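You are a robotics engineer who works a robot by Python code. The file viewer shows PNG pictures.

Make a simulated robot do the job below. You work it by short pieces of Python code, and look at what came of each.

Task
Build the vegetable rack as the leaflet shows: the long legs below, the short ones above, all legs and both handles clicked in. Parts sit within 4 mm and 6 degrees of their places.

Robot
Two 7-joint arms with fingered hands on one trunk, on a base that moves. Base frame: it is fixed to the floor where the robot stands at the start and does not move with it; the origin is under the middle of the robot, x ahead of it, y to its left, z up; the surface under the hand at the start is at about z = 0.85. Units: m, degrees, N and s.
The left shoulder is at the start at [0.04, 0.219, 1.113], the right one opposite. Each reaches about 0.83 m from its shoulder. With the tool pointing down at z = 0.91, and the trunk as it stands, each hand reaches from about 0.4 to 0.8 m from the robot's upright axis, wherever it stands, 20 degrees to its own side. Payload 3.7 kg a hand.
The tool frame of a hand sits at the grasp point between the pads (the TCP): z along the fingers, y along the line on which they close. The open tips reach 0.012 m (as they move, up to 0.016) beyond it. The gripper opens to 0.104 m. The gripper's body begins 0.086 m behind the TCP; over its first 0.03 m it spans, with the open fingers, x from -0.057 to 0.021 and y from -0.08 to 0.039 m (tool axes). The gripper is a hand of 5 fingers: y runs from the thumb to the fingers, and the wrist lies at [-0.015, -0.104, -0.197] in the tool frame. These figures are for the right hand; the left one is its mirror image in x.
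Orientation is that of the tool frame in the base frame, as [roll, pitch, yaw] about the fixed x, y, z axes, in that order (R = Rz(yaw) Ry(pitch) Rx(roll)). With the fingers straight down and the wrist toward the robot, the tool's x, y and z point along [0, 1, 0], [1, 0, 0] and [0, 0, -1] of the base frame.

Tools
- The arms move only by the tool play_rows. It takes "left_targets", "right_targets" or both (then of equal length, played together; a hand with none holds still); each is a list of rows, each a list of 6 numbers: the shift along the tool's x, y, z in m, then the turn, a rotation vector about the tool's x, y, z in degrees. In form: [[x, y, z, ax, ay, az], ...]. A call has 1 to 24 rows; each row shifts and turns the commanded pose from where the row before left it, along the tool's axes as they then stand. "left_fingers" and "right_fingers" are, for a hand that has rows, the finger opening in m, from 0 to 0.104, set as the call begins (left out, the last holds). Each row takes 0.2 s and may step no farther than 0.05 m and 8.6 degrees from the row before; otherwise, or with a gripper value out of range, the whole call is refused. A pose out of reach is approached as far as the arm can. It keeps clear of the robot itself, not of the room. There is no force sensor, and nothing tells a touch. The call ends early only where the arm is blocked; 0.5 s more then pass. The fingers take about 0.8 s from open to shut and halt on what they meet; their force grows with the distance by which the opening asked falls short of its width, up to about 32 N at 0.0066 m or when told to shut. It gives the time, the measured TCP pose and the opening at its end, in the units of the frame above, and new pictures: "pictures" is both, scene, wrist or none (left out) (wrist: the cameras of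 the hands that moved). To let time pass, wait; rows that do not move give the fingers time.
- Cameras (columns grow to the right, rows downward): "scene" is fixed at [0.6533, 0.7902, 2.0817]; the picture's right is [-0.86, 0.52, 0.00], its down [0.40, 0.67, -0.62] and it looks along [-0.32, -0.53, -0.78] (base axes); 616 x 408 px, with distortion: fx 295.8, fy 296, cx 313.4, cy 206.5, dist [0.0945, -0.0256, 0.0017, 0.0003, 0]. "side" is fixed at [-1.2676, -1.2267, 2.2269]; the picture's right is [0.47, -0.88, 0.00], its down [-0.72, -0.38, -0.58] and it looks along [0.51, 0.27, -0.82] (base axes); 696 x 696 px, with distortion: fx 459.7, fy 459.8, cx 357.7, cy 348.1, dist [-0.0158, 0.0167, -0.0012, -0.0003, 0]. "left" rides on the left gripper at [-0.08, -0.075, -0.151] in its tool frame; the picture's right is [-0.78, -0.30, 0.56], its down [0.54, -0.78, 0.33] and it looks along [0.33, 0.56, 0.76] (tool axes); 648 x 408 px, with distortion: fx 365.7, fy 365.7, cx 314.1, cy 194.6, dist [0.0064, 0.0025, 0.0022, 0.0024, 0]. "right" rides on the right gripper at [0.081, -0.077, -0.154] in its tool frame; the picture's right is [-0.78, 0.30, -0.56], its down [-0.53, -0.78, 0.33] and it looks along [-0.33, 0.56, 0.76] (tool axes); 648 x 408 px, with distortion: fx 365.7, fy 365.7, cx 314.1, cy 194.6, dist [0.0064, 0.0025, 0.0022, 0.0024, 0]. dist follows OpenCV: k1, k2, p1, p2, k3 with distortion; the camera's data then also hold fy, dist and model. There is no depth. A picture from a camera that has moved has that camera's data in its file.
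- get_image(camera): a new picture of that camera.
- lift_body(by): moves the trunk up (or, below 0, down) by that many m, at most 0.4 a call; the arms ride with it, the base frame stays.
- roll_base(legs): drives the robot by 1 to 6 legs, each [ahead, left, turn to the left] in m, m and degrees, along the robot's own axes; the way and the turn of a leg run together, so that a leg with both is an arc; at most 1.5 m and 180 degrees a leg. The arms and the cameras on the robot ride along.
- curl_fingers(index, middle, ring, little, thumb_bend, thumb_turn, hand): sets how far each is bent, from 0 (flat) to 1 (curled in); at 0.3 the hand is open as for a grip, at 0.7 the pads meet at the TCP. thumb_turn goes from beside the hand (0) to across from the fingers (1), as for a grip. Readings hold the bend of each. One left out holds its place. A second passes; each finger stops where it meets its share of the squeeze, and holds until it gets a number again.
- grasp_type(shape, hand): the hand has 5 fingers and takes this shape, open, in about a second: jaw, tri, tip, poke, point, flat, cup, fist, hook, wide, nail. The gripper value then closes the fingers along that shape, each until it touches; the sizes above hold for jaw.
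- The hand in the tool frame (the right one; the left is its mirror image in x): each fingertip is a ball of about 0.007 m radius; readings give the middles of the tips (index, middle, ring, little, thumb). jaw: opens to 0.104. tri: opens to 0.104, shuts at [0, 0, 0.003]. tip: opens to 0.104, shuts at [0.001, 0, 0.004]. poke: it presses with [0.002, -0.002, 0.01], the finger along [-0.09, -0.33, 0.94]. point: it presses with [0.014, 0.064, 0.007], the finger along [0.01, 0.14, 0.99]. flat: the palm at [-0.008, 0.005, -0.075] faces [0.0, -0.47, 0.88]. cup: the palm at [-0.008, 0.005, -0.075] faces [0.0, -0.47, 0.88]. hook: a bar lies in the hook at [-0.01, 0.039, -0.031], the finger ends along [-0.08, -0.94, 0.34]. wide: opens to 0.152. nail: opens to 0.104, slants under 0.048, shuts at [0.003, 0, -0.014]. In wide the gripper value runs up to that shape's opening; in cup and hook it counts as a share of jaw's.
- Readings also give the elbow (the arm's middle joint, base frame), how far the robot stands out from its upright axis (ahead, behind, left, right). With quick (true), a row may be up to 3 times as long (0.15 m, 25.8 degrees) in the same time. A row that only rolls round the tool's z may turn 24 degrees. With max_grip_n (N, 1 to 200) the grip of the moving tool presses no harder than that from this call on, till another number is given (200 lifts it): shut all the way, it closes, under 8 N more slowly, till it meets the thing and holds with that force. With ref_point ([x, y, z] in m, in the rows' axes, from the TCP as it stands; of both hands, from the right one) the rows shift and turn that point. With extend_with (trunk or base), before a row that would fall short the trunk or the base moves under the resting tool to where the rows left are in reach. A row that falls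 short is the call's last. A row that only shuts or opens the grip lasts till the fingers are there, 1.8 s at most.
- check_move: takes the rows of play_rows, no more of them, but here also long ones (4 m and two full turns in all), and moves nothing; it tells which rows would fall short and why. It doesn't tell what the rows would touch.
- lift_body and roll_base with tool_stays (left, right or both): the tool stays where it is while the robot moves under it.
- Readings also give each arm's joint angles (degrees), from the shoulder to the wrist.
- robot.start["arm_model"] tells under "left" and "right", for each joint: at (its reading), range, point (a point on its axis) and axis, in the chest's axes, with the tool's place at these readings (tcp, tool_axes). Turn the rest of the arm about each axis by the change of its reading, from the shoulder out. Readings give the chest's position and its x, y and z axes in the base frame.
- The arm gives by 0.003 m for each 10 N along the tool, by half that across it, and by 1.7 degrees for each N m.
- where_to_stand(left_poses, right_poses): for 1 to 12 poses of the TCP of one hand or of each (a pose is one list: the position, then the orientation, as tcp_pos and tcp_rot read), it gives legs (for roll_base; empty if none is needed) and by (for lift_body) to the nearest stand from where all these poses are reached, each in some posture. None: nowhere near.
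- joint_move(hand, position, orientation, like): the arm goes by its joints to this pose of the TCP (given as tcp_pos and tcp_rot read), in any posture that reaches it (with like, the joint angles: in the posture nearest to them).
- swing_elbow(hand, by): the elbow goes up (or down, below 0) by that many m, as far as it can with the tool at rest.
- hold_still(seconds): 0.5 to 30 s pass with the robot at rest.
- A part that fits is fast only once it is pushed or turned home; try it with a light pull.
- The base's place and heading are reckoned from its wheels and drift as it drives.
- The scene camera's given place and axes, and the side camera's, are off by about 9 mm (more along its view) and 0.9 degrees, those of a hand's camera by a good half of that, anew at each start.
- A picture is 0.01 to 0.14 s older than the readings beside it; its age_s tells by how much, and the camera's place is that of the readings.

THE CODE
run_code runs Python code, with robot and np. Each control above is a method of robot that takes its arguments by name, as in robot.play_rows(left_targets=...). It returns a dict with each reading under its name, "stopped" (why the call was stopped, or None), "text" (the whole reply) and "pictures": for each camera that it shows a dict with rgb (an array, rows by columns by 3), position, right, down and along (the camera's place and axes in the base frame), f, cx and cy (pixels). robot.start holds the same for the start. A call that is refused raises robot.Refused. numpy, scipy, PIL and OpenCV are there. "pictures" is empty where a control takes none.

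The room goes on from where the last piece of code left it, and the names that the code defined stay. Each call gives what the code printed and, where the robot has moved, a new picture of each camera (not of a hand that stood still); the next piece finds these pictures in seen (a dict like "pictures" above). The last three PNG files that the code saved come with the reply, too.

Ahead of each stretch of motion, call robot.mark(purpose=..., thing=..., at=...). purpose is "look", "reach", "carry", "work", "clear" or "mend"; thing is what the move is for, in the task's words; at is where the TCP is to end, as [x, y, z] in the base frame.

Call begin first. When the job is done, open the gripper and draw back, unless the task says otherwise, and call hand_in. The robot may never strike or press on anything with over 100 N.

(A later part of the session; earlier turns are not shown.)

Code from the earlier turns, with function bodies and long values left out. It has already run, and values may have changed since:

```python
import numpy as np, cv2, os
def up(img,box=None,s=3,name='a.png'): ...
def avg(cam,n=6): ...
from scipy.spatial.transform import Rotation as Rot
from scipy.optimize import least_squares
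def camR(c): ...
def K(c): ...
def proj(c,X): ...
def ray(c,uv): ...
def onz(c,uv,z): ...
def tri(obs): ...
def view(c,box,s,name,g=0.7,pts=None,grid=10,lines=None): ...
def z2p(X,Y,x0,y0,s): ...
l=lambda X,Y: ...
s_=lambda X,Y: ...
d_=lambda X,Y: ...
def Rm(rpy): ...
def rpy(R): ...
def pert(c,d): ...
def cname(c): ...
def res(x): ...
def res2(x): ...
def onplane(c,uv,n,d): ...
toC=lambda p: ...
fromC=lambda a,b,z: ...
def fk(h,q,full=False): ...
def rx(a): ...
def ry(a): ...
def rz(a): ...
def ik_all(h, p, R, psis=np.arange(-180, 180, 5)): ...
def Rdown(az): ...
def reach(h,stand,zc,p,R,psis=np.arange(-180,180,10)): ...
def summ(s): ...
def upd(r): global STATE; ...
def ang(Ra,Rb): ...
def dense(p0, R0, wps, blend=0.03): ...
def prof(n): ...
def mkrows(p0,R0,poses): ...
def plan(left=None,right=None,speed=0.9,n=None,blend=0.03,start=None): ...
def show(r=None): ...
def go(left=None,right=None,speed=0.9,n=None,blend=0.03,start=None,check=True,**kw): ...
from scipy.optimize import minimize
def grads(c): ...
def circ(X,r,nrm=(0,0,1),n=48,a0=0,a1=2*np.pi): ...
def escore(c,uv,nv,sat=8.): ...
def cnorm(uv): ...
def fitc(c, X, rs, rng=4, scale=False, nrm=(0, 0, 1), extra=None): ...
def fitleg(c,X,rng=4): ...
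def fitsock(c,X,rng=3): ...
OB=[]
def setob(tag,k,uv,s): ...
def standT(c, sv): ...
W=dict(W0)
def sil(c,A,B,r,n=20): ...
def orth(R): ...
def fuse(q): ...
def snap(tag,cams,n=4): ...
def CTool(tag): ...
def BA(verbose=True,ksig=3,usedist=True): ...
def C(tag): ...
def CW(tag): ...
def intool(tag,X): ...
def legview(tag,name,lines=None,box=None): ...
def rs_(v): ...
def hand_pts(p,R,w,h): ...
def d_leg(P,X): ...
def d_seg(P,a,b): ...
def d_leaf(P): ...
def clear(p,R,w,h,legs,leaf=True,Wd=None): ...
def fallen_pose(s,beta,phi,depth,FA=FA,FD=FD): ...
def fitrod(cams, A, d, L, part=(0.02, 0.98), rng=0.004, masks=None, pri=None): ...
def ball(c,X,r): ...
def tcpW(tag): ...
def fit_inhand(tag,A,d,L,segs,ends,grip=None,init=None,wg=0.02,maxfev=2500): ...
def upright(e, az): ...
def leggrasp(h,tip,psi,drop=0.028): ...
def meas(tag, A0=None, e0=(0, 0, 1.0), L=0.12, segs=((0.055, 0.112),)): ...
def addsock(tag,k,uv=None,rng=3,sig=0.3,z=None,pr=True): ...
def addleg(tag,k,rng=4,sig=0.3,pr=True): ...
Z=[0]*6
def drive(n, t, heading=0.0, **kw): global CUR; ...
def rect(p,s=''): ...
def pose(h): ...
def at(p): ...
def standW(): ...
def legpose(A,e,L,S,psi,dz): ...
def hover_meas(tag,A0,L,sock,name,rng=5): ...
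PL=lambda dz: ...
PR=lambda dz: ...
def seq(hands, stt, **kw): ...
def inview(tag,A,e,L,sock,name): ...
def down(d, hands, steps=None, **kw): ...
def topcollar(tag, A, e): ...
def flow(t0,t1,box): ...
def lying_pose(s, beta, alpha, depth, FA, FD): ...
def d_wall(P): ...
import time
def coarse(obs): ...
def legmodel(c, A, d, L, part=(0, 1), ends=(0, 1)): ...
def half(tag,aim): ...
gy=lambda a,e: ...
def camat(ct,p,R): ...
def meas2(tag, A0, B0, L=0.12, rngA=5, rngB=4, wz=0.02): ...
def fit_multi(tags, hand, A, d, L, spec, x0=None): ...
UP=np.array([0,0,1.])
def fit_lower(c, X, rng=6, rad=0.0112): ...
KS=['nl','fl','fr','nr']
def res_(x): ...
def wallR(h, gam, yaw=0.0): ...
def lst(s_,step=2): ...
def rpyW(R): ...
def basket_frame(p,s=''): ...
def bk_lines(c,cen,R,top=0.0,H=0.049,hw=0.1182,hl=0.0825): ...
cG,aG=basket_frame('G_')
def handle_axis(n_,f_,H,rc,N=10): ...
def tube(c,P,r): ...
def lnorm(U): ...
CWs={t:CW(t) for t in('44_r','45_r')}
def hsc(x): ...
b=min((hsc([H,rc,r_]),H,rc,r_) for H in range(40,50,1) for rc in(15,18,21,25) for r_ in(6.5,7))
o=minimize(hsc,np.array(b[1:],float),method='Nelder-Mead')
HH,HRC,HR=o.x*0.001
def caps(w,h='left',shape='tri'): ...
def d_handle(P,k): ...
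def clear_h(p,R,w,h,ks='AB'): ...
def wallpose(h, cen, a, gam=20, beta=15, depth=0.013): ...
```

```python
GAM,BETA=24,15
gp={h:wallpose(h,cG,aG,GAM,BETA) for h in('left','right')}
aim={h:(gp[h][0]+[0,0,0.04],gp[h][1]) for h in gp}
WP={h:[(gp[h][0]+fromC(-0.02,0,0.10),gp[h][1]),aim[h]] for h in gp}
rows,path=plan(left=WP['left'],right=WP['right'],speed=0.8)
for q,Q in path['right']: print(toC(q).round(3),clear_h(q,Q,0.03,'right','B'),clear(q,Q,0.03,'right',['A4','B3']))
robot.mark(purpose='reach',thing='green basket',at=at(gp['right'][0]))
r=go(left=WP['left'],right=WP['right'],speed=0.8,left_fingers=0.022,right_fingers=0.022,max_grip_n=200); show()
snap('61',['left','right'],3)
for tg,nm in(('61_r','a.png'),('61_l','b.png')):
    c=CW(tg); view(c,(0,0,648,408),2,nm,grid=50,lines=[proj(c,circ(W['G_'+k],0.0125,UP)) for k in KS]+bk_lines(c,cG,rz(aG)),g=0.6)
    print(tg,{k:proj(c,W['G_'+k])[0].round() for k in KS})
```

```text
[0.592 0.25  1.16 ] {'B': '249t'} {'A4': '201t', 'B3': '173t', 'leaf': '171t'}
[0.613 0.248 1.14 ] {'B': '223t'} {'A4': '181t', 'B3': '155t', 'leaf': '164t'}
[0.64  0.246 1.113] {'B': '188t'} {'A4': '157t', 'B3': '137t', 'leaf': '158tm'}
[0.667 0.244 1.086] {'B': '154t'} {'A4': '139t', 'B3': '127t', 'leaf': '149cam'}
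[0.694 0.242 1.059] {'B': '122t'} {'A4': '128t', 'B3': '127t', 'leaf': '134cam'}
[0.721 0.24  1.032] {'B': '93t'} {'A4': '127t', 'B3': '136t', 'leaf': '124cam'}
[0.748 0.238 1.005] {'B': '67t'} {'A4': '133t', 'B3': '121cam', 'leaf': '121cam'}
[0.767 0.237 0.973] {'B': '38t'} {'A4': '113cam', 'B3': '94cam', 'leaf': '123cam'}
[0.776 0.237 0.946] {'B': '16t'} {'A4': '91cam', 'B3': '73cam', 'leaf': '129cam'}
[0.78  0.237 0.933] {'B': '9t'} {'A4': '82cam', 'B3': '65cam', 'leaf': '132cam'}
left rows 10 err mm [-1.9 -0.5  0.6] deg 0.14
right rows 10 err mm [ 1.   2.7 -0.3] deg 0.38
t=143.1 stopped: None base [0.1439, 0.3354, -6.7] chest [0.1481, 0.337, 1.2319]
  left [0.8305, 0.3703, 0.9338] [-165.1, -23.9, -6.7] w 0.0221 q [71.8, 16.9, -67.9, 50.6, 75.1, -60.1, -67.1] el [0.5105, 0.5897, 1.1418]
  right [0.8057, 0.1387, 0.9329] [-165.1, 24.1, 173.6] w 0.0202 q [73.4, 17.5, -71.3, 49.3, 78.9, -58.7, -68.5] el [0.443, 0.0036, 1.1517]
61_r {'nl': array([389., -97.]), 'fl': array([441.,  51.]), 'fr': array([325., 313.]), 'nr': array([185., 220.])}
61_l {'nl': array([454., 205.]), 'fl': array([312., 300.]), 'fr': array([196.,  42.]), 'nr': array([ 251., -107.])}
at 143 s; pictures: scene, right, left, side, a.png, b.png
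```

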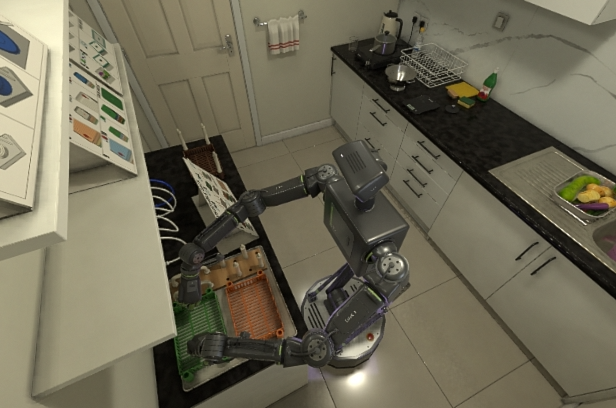

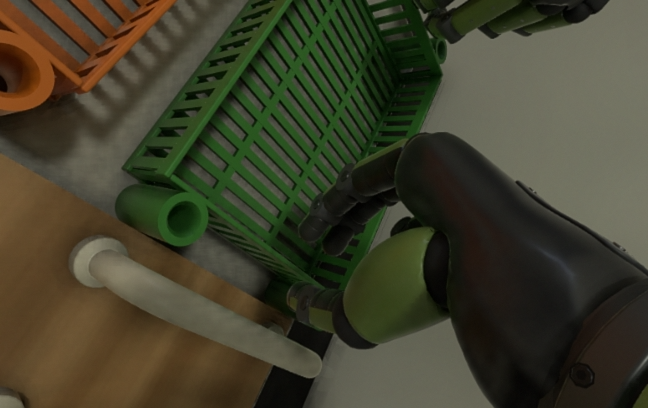

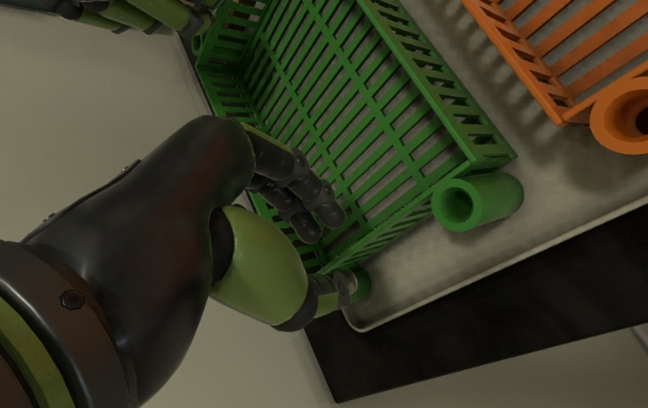

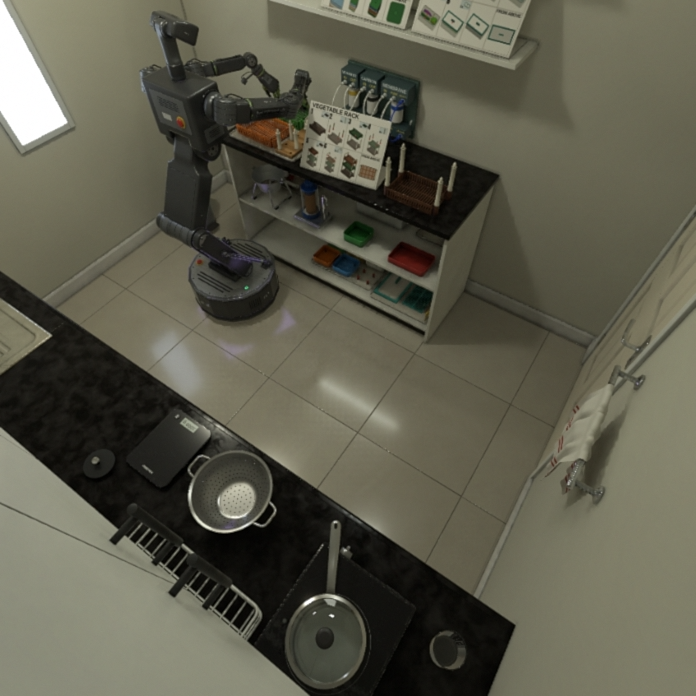

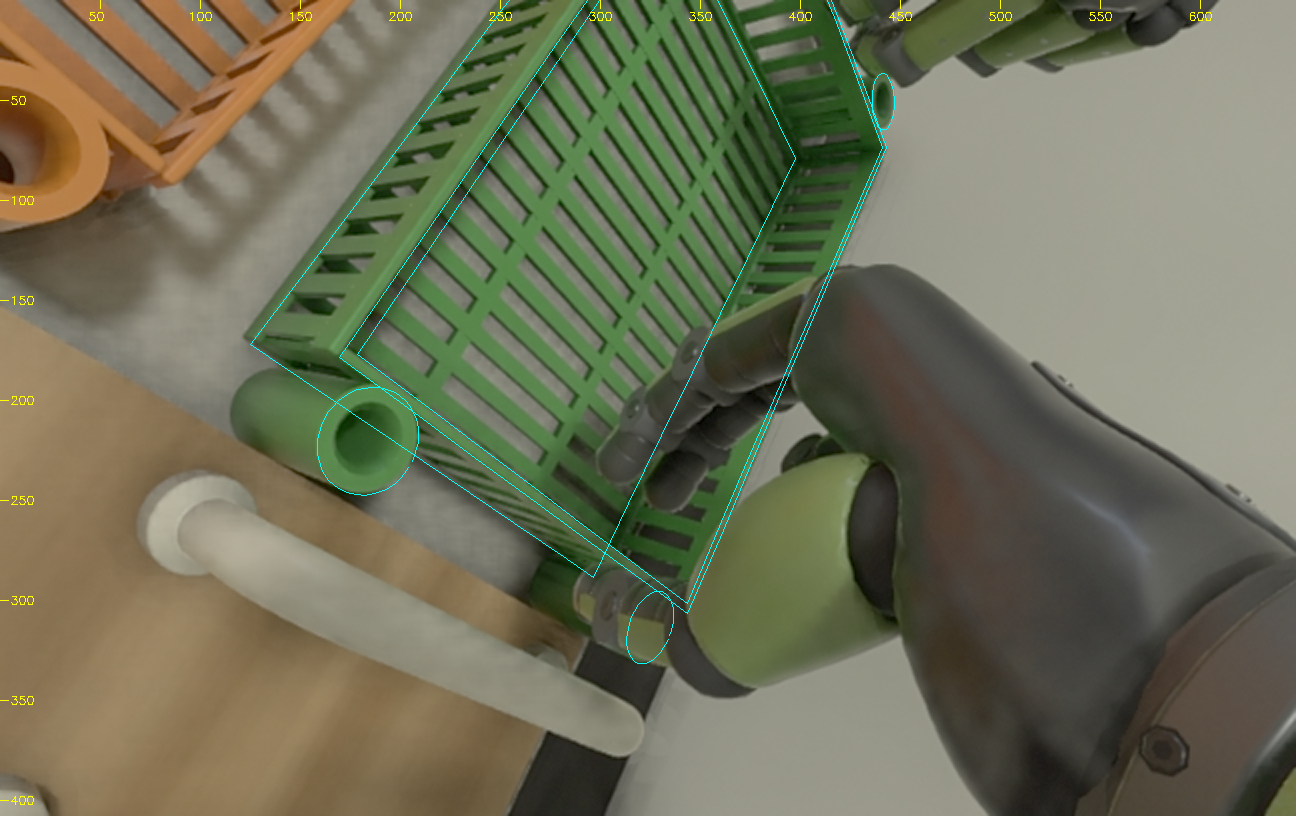

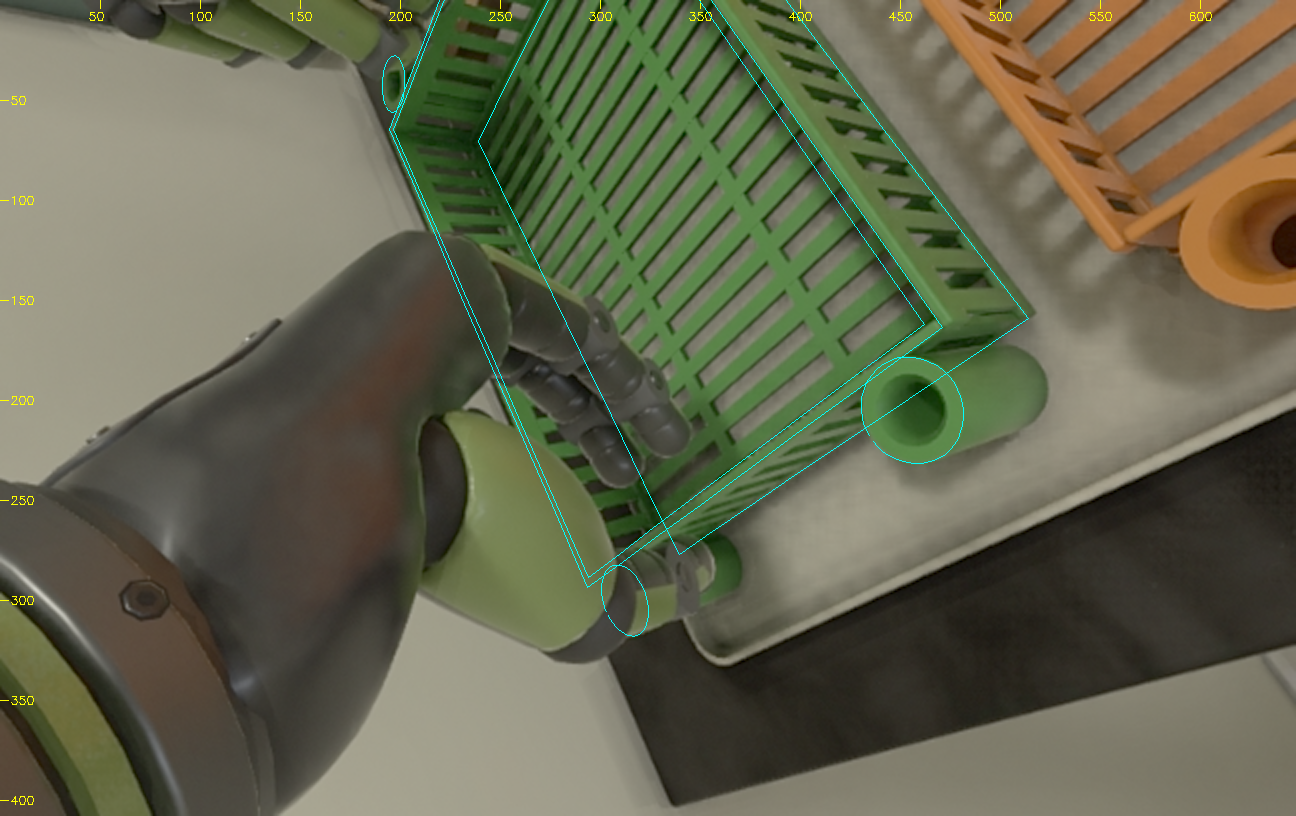

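```python
addsock('61_r','G_nr'); addsock('61_r','G_fl'); addsock('61_l','G_nl'); addsock('61_l','G_fr'); _=BA(ksig=5,verbose=False)
cG,aG=basket_frame('G_'); gp={h:wallpose(h,cG,aG,GAM,BETA) for h in('left','right')}
stt={h:half('61_'+h[0],aim[h]) for h in gp}
r=seq({h:[(gp[h][0]+[0,0,dz],gp[h][1]) for dz in(0.032,0.018,0.006,0)] for h in gp},stt)
snap('62',['left','right'],3)
for h,k in(('right','G_nr'),('left','G_nl')):
    tg='62_'+h[0]; addsock(tg,k); 
_=BA(ksig=5,verbose=False)
for h in gp: print(h,(toC(tcpW('62_'+h[0])[0])-toC(gp[h][0]))*1000)
view(CW('62_r'),(130,130,430,408),4,'a.png',grid=20,g=0.6); view(CW('62_l'),(210,120,510,398),4,'b.png',grid=20,g=0.6)
```

```text
61_r G_nr [-0.9 -1.3] 1.46
61_r G_fl [-0.5 -0.5] 1.88
61_l G_nl [ 0.7 -0.1] 1.33
61_l G_fr [0.3 1.1] 1.46
left short of the aim, mm [ 2.3 -1.9 -1.8] deg 0.16 [[-0.0085, 0.0187, 0.0037], [0.0087, 0.018, 0.0039]] [0.0, -0.0182, 0.0027]
right short of the aim, mm [ 0.3 -1.5  1.2] deg 0.32 [[0.0083, 0.018, 0.0037], [-0.0088, 0.0182, 0.0044]] [0.0004, -0.0185, 0.0026]
62_r G_nr [ 0.5 -0.4] 1.32
62_l G_nl [ 0.3 -2.3] 1.26
left [ 1.896  -1.0648 -2.0322]
right [ 0.6378 -0.5433  0.6252]
at 145 s; pictures: scene, right, left, side, a.png, b.png
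```

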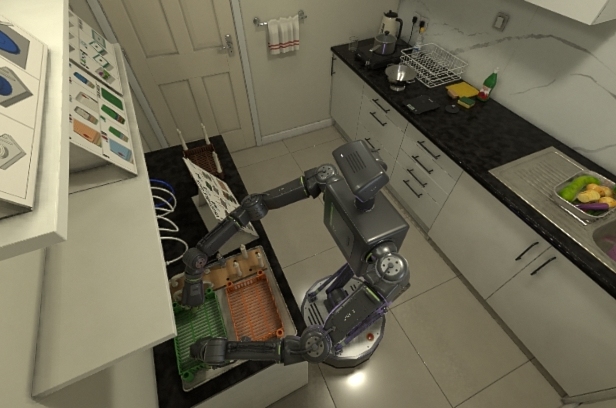

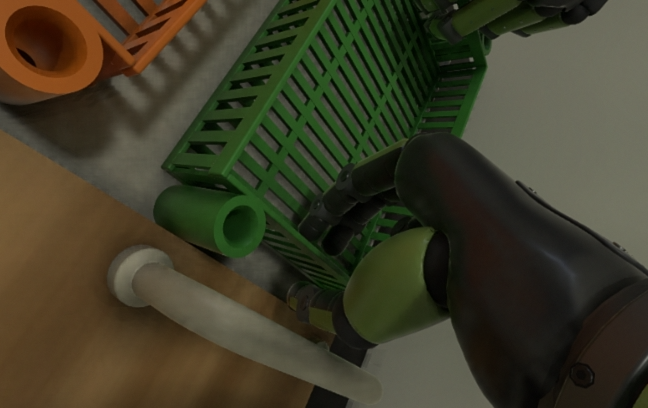

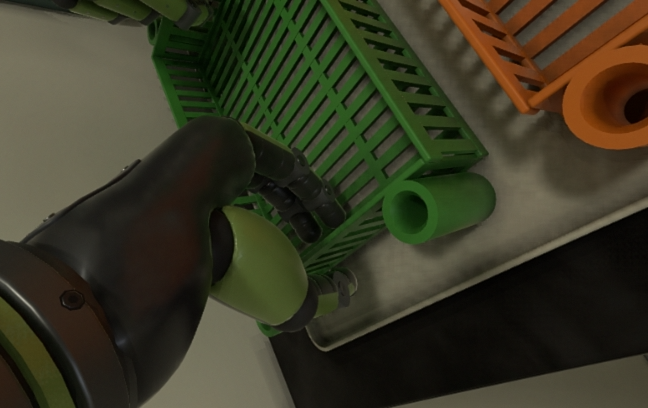

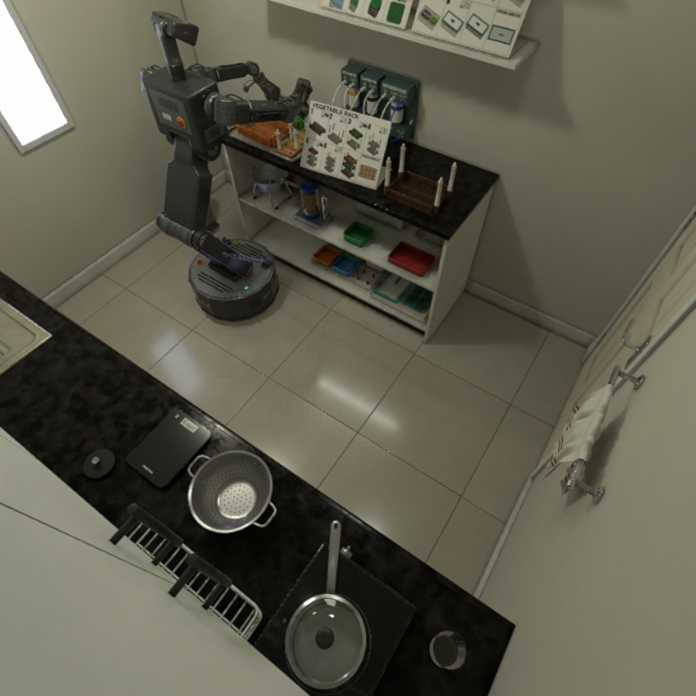

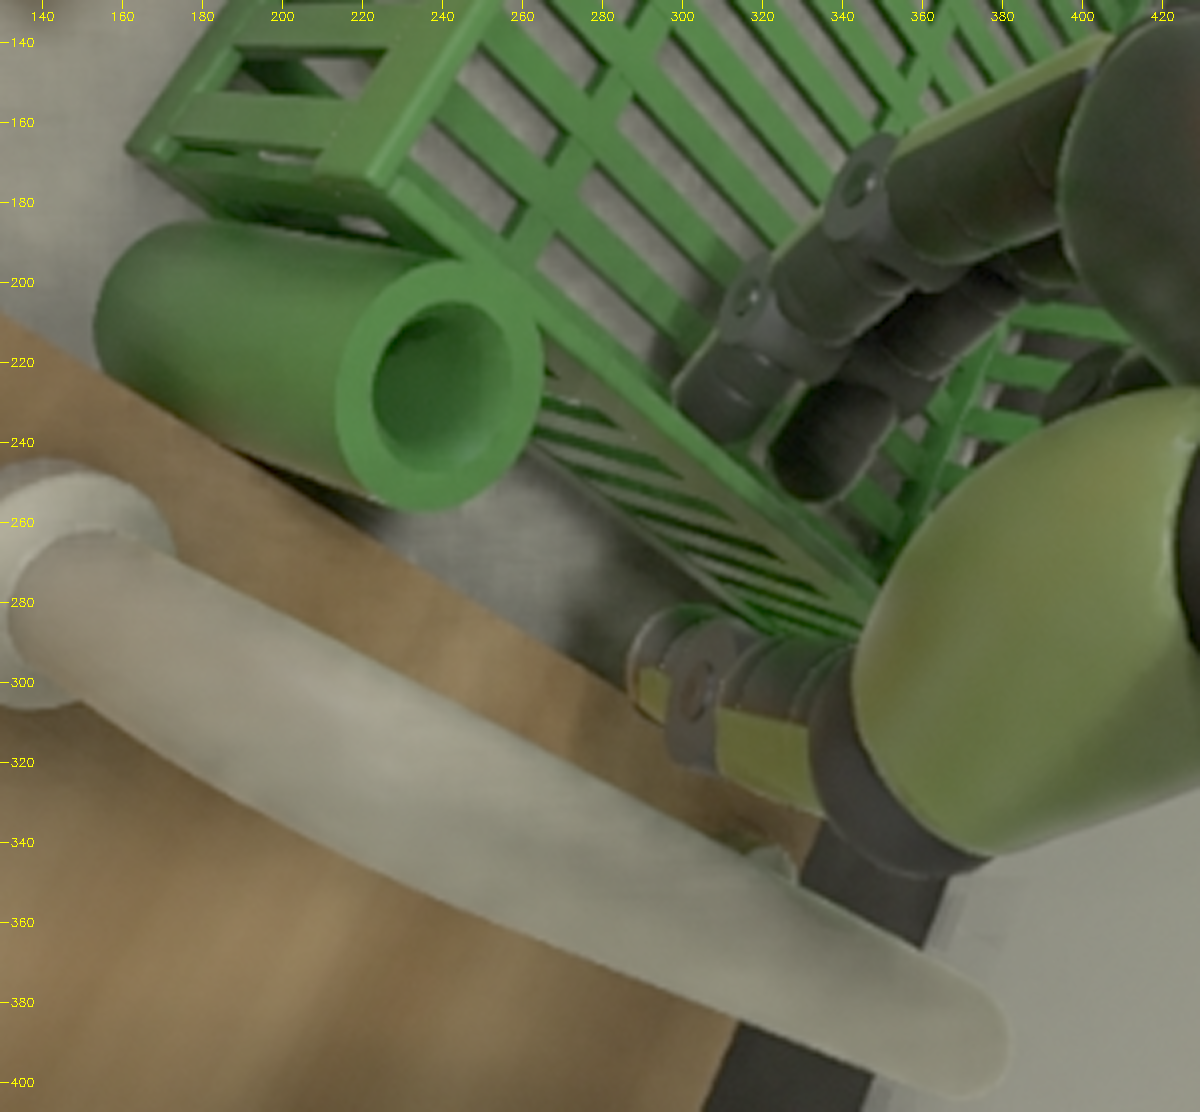

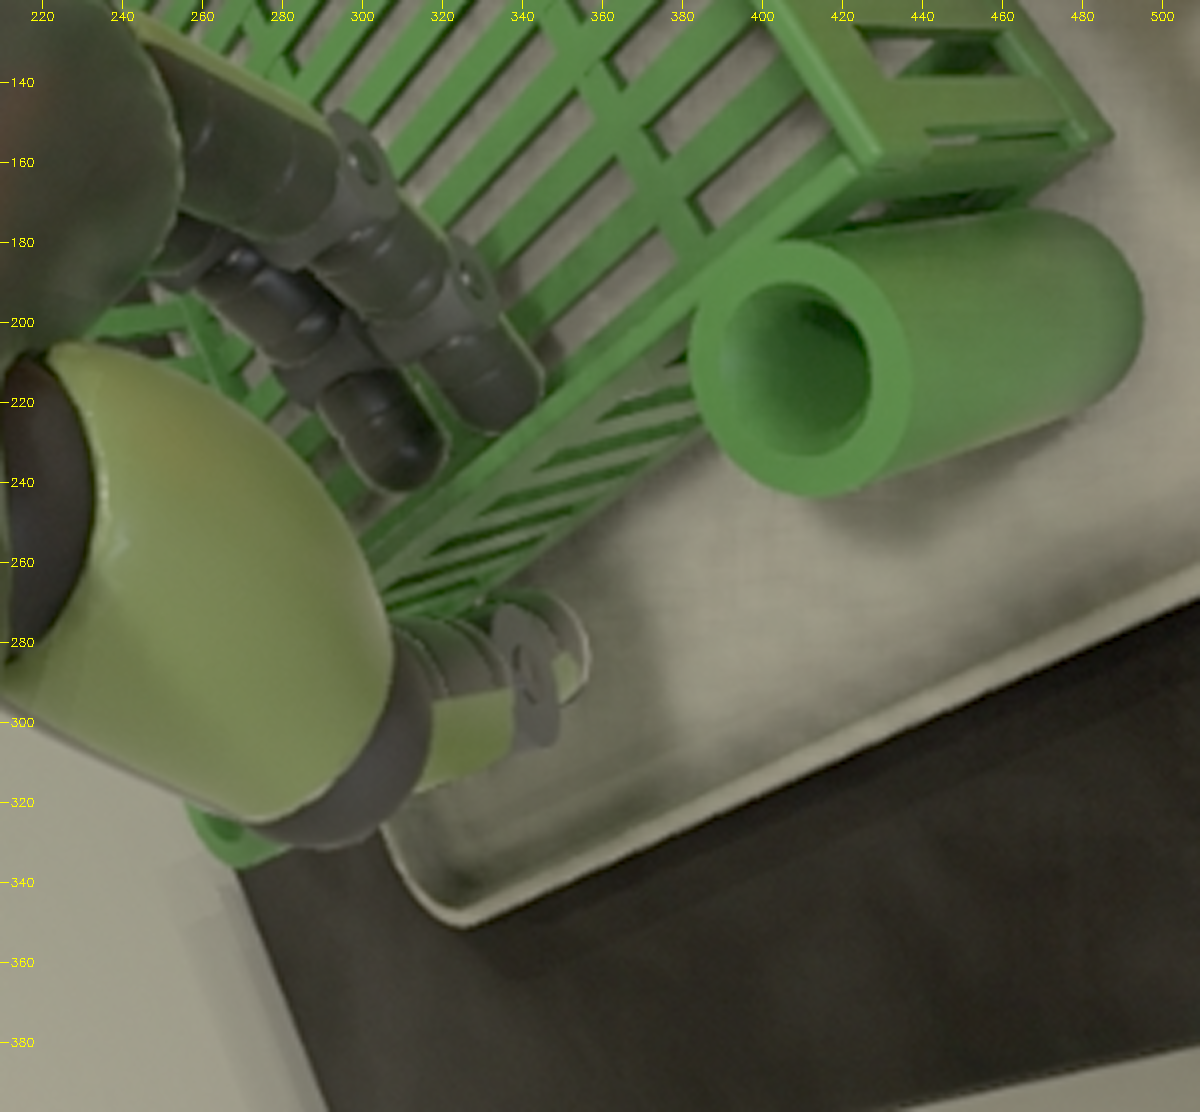

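```python
BD=dict(H=0.050,ro=0.0125,ri=0.008,wo=0.1197,wi=0.1167,lo=0.085,li=0.082)
def bk_edges(c,cen,R,h,D=None,far=True):
    # edges seen by the camera of the hand that pinches the wall on side h; -> (name, pixels, normals, weight)
    D=D or BD; sg=1 if h=='left' else -1; T=lambda P:cen+np.array(P,float)@R.T; up=R[:,2]; out=[]
    S_=T([-0.065,sg*0.131,0])
    for nm,rad in(('ro',D['ro']),('ri',D['ri'])):
        U=proj(c,circ(S_,rad,up)); out.append((nm,U,cnorm(U),1.5))
    U=proj(c,circ(S_-up*D['H'],D['ro'],up)); d=U.mean(0)-proj(c,S_)[0]; d/=np.linalg.norm(d); V=U-U.mean(0); m=V@d>0.1*np.linalg.norm(V,axis=1); out.append(('H',U[m],cnorm(U)[m],1.5))
    for l_ in sil(c,S_-up*0.003,S_-up*(D['H']-0.003),D['ro']): out.append(('sil',l_,lnorm(l_),0.7))
    def line(nm,a,b,w_):
        U=proj(c,T(np.linspace(a,b,24))); m=(U[:,0]>3)&(U[:,0]<644)&(U[:,1]>3)&(U[:,1]<404)
        if m.sum()>3: out.append((nm,U[m],lnorm(U)[m],w_))
    line('wo',[-0.05,sg*D['wo'],0],[0.015,sg*D['wo'],0],.5); line('wi',[-0.078,sg*D['wi'],0],[-0.02,sg*D['wi'],0],.7)
    line('li',[-D['li'],sg*0.112,0],[-D['li'],sg*0.0,0],1.); line('lo',[-D['lo'],sg*0.112,0],[-D['lo'],sg*0.0,0],.5); line('lb',[-D['lo'],sg*0.112,-D['H']],[-D['lo'],sg*0.0,-D['H']],1.)
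    if far: line('lf',[D['lo'],-sg*0.115,0],[D['lo'],-sg*0.02,0],1.)
    return out
def esum(c,E): return sum(w_*escore(c,U,N).mean() for nm,U,N,w_ in E)
CWs={t:CW(t) for t in('61_l','61_r','62_l','62_r')}
for nm,rng in(('H',np.arange(0.046,0.054,0.00025)),('ro',np.arange(0.0115,0.0135,0.0001)),('ri',np.arange(0.007,0.009,0.0001)),('wo',np.arange(0.117,0.123,0.00025)),('wi',np.arange(0.113,0.119,0.00025)),('lo',np.arange(0.082,0.089,0.00025)),('li',np.arange(0.078,0.085,0.00025))):
    sc=[]
    for v in rng:
        D=dict(BD); D[nm]=v; names={'lo':('lo','lb','lf')}.get(nm,(nm,))
        sc.append(sum(esum(c,[e for e in bk_edges(c,cG,rz(aG),'left' if t[-1]=='l' else 'right',D) if e[0] in names]) for t,c in CWs.items()))
    BD[nm]=float(rng[int(np.argmax(sc))]); print(nm,round(BD[nm],5),np.round(sc,1))
for tg,h,box,nm in(('62_r','right',(130,0,500,300),'a.png'),('62_l','left',(140,0,510,300),'b.png')):
    view(CWs[tg],box,3,nm,grid=20,g=0.6,lines=[e[1] for e in bk_edges(CWs[tg],cG,rz(aG),h)])
```

```text
H 0.04925 [ 4.9  5.   5.2  5.6  6.2  6.8  7.6  8.3  8.9  9.4  9.8 10.1 10.2 10.3 10.2 10.   9.7  9.2  8.7  8.1  7.4  6.8  6.1  5.6  5.1  4.7  4.3  4.   3.7  3.5  3.3
  3.1]
ro 0.0125 [2.6 3.  3.6 4.3 5.1 5.9 6.6 7.2 7.5 7.8 7.8 7.6 7.3 6.9 6.4 5.9 5.5 5.  4.6 4.4]
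ri 0.0084 [5.  5.1 5.1 5.2 5.3 5.6 5.9 6.4 7.  7.6 8.1 8.6 9.  9.3 9.4 9.2 8.9 8.3 7.6 6.7]
wo 0.117 [3.1 2.9 2.4 1.8 1.2 0.8 0.8 1.  1.3 1.6 1.9 2.  2.  1.9 1.7 1.3 1.2 1.4 1.5 1.7 1.9 2.2 2.5 2.7]
wi 0.11725 [1.1 1.1 1.1 1.1 1.1 1.2 1.5 2.  2.5 2.9 3.1 3.  2.6 2.1 2.4 3.4 4.  4.1 3.5 2.6 1.6 0.9 0.9 1.4]
lo 0.085 [11.9 12.1 12.  11.5 10.6  9.7  9.1  9.7 11.5 12.9 14.  15.3 15.4 14.1 11.9  9.5  7.9  7.   6.4  6.   5.8  5.5  5.4  5.3  5.4  5.6  5.8  5.9]
li 0.08225 [3.2 3.2 3.1 3.1 3.1 3.1 3.  3.  2.9 2.8 2.9 3.  3.1 3.2 3.6 5.2 6.8 7.6 7.5 6.6 5.2 3.6 2.7 2.8 3.1 2.4 2.1 3.9 5. ]
at 145 s; pictures: a.png, b.png
```

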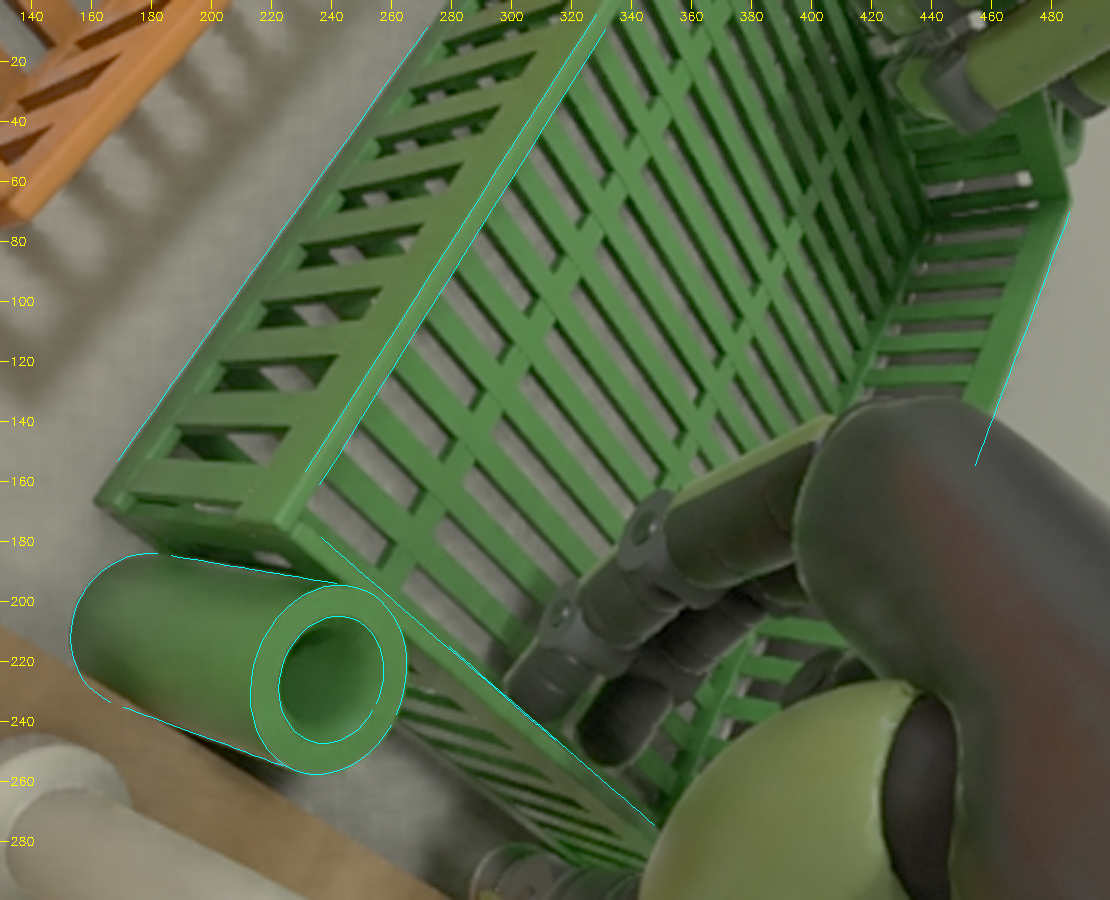

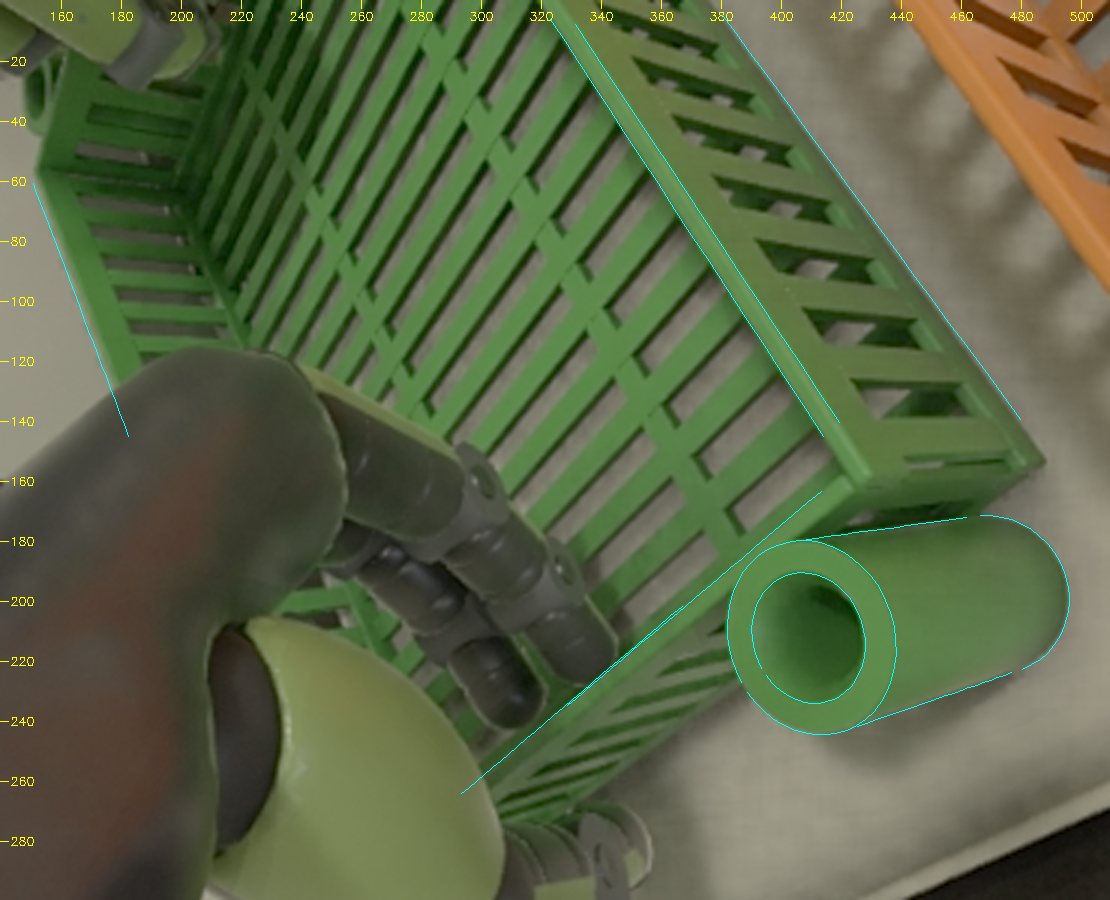

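```python
BD.update(wo=0.120,wi=0.117,lo=0.085,li=0.082,H=0.0493,ri=0.0084)
def fit_basket(tag,cen,R,rng=8,hands=('left','right'),pr=True):
    cs={h:CW(tag+'_'+h[0]) for h in hands}
    # first the near sockets, then all edges
    uv={}
    for h,c in cs.items():
        S_=cen+R@np.array([-0.065,0.131*(1 if h=='left' else -1),0]); uv[h]=fitc(c,S_,[0.0084,0.0125],rng=rng)['uv']
    def par(x): return cen+x[:3]*0.001,Rot.from_rotvec(x[3:6]*np.array([0.006,0.012,0.006])).as_matrix()@R
    def r0(x):
        a,Q=par(x); return np.r_[np.concatenate([proj(c,a+Q@np.array([-0.065,0.131*(1 if h=='left' else -1),0]))[0]-uv[h] for h,c in cs.items()])/0.5,x/3]
    x0=least_squares(r0,np.zeros(6)).x
    def sc(x):
        a,Q=par(x); s=0
        for i,(h,c) in enumerate(cs.items()):
            o=x[6+3*i:9+3*i] if len(x)>6 else np.zeros(3)
            s+=esum(c,bk_edges(c,a+o*0.001,Q,h))-0.3*(o@o)
        return -s
    b=[]
    for pit in(-3,-1.5,0,1.5,3):
        x=x0+np.array([0,0,pit*0.78,0,pit*-1,0])*1.0
        o=minimize(sc,x,method='Powell',options=dict(xtol=0.05,ftol=1e-3,maxiter=3,direc=np.eye(6)*0.3)); b.append((o.fun,tuple(o.x)))
    x0=np.r_[min(b)[1],np.zeros(3*len(cs))]
    o=minimize(sc,x0,method='BFGS',options=dict(eps=0.02,gtol=0.02,maxiter=40)); a,Q=par(o.x)
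    if pr: print(tag,'basket',toC(a).round(4),'roll,pitch,yaw',np.round(Rot.from_matrix(rz(np.radians(6.4))@Q).as_euler('xyz',degrees=True),2),'score %.1f'%-o.fun,'cam off',o.x[6:].round(1))
    return a,Q,{h:[e[1] for e in bk_edges(c,a+o.x[6+3*i:9+3*i]*0.001,Q,h)] for i,(h,c) in enumerate(cs.items())}
t0=time.time(); _=fit_basket('62',cG,rz(aG)); print(time.time()-t0)
```

```text
62 basket [0.7807 0.355  0.9053] roll,pitch,yaw [-0.06  0.01 -0.02] score 32.9 cam off [-0.1 -0.2 -0.3  0.1  0.2  0.3]
28.2129168510437
at 145 s; pictures: none, as the robot has not moved
```

```python
r=upd(robot.play_rows(left_targets=[Z],right_targets=[Z],left_fingers=0,right_fingers=0,max_grip_n=200))
print(r['left_fingertips'],r['right_fingertips'],r['left_gripper_width'],r['right_gripper_width'],r['clock'])
robot.mark(purpose='carry',thing='green basket',at=at(gp['right'][0]+fromC(-0.25,0,0.3)))
r=down([0,-0.003,-0.007,-0.010],['left','right'])
snap('63',['left','right'],3)
a_,Q_,ln=fit_basket('63',cG+[0,0,0.02],rz(aG),rng=10)
view(CW('63_r'),(130,0,500,400),3,'a.png',grid=20,g=0.6,lines=ln['right']); view(CW('63_l'),(140,0,510,400),3,'b.png',grid=20,g=0.6,lines=ln['left'])
```

```text
[[-0.0083, 0.005, 0.0038], [0.009, 0.005, 0.0046], [0.0241, -0.0068, -0.0607], [0.0365, -0.007, -0.0674], [0.0008, -0.007, 0.0028]] [[0.0101, 0.0046, 0.0058], [-0.0089, 0.005, 0.0044], [-0.0253, -0.0074, -0.0618], [-0.0359, -0.0074, -0.0669], [0.001, -0.0066, 0.0031]] 0.0002 0.0 146.4
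left moved mm [ 0.4  0.7 17.6] z 0.9111 [[-0.0076, 0.0045, 0.0041], [0.009, 0.005, 0.0046]] [-0.0004, -0.0074, 0.0019] 0.0002
right moved mm [-1.   0.5 20.6] z 0.9142 [[0.0104, 0.0047, 0.0053], [-0.0091, 0.0056, 0.0042]] [0.001, -0.0066, 0.0031] 0.0
63 basket [0.7781 0.3546 0.9259] roll,pitch,yaw [ 0.2  -0.92 -0.16] score 32.2 cam off [-0.2 -0.2 -0.2  0.2  0.2  0.1]
at 148 s; pictures: scene, right, left, side, a.png, b.png
```

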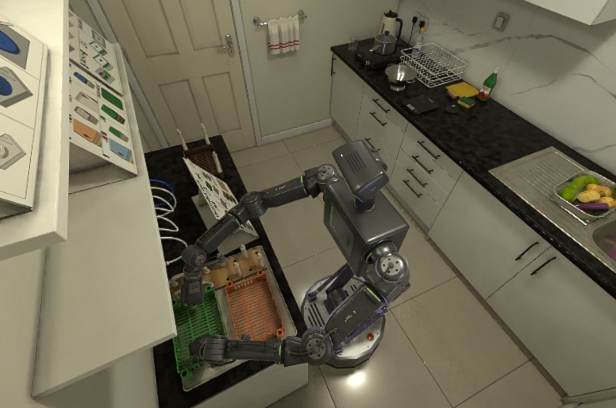

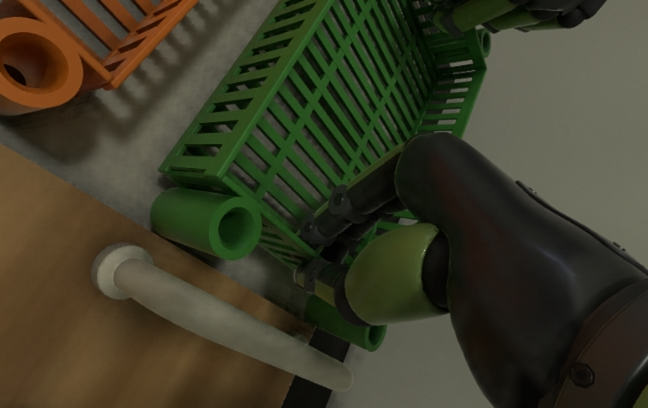

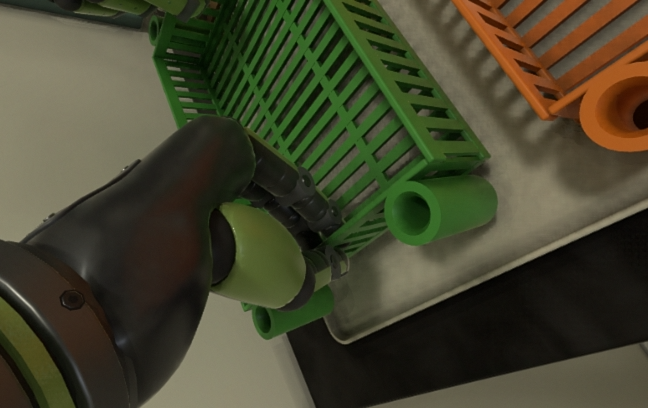

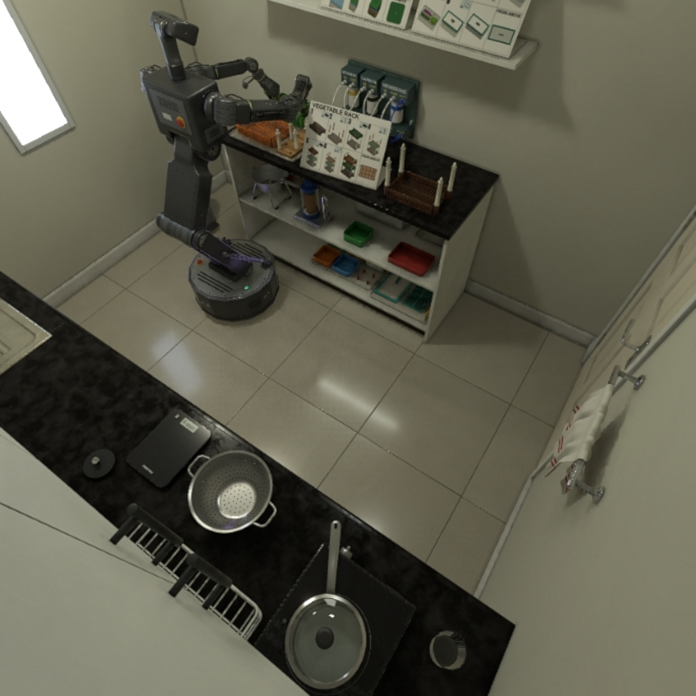

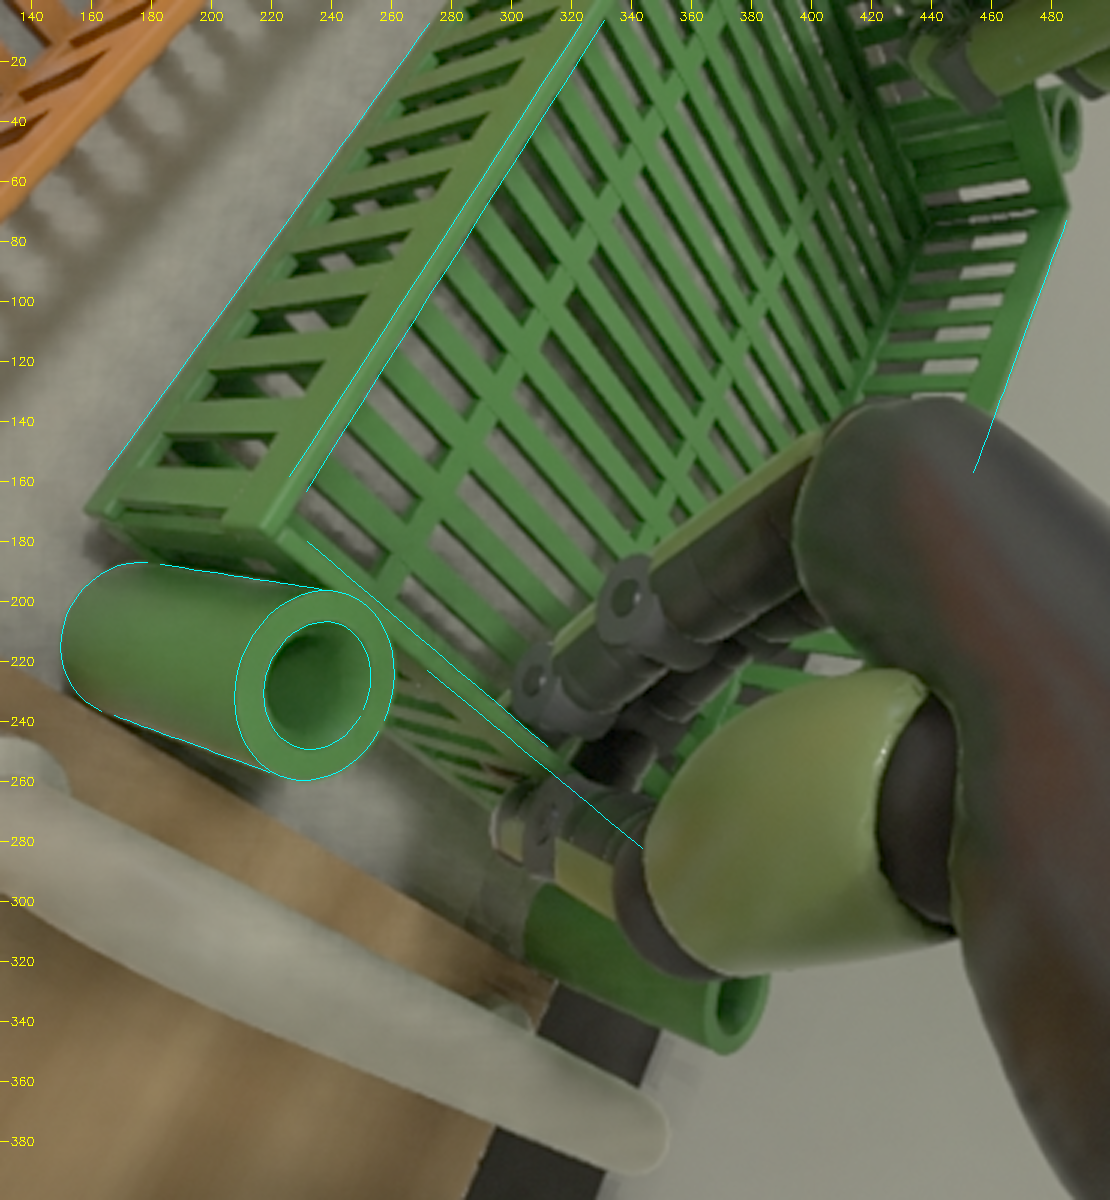

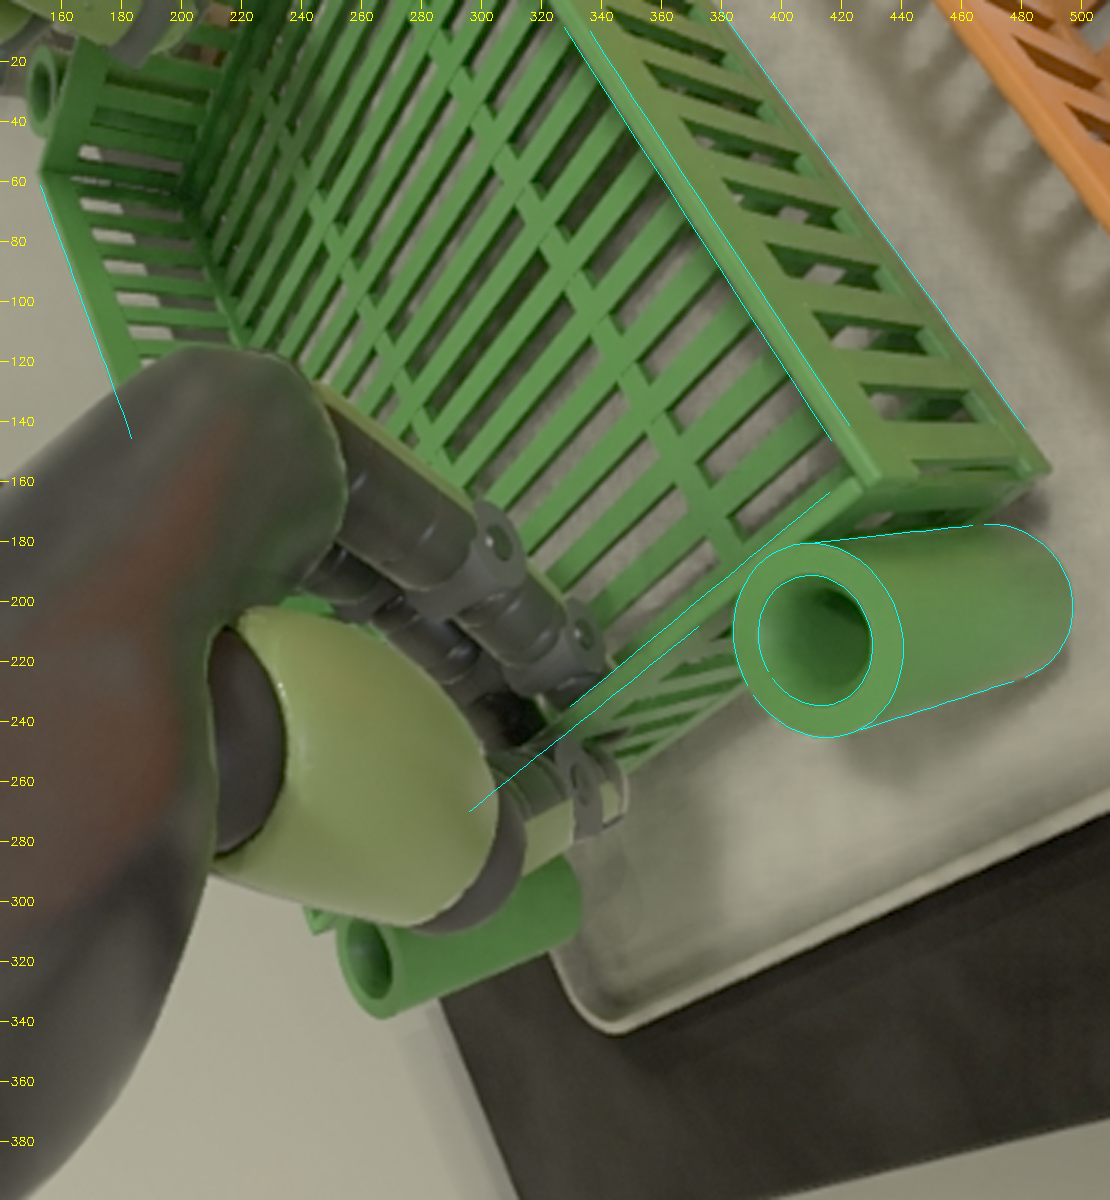

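```python
def rigid(cur,a0,Q0,a1,Q1):
    # hand poses that take the held basket from (a0,Q0) to (a1,Q1)
    D=Q1@Q0.T; return {h:(a1+D@(p-a0),D@R) for h,(p,R) in cur.items()}
cur={h:tcpW('63_'+h[0]) for h in('left','right')}
Rlev=rz(np.radians(-6.4))
w1=rigid(cur,a_,Q_,a_+[0,0,0.075],Q_); w2=rigid(cur,a_,Q_,fromC(0.62,0.356,1.20),Rlev)
r=go(left=[w1['left'],w2['left']],right=[w1['right'],w2['right']],speed=0.8,start=cur); show()
snap('64',['left','right'],2)
view(CW('64_r'),(0,0,648,408),2,'a.png',grid=50,g=0.6)
```

```text
left rows 11 err mm [0.3 0.1 2.4] deg 0.29
right rows 11 err mm [ 2.  -1.2  0.8] deg 0.69
t=150.3 stopped: None base [0.1439, 0.3354, -6.7] chest [0.1477, 0.3358, 1.2362]
  left [0.6748, 0.3884, 1.1874] [-165.6, -23.2, -6.5] w 0.0002 q [90.5, 34.0, -60.5, 96.1, 84.9, -88.7, -33.6] el [0.4971, 0.6782, 1.25]
  right [0.6488, 0.1559, 1.1887] [-165.3, 23.3, 173.0] w 0.0 q [92.8, 35.8, -63.7, 96.0, 87.0, -86.7, -34.2] el [0.4023, -0.0877, 1.2583]
at 150 s; pictures: scene, right, left, side, a.png
```

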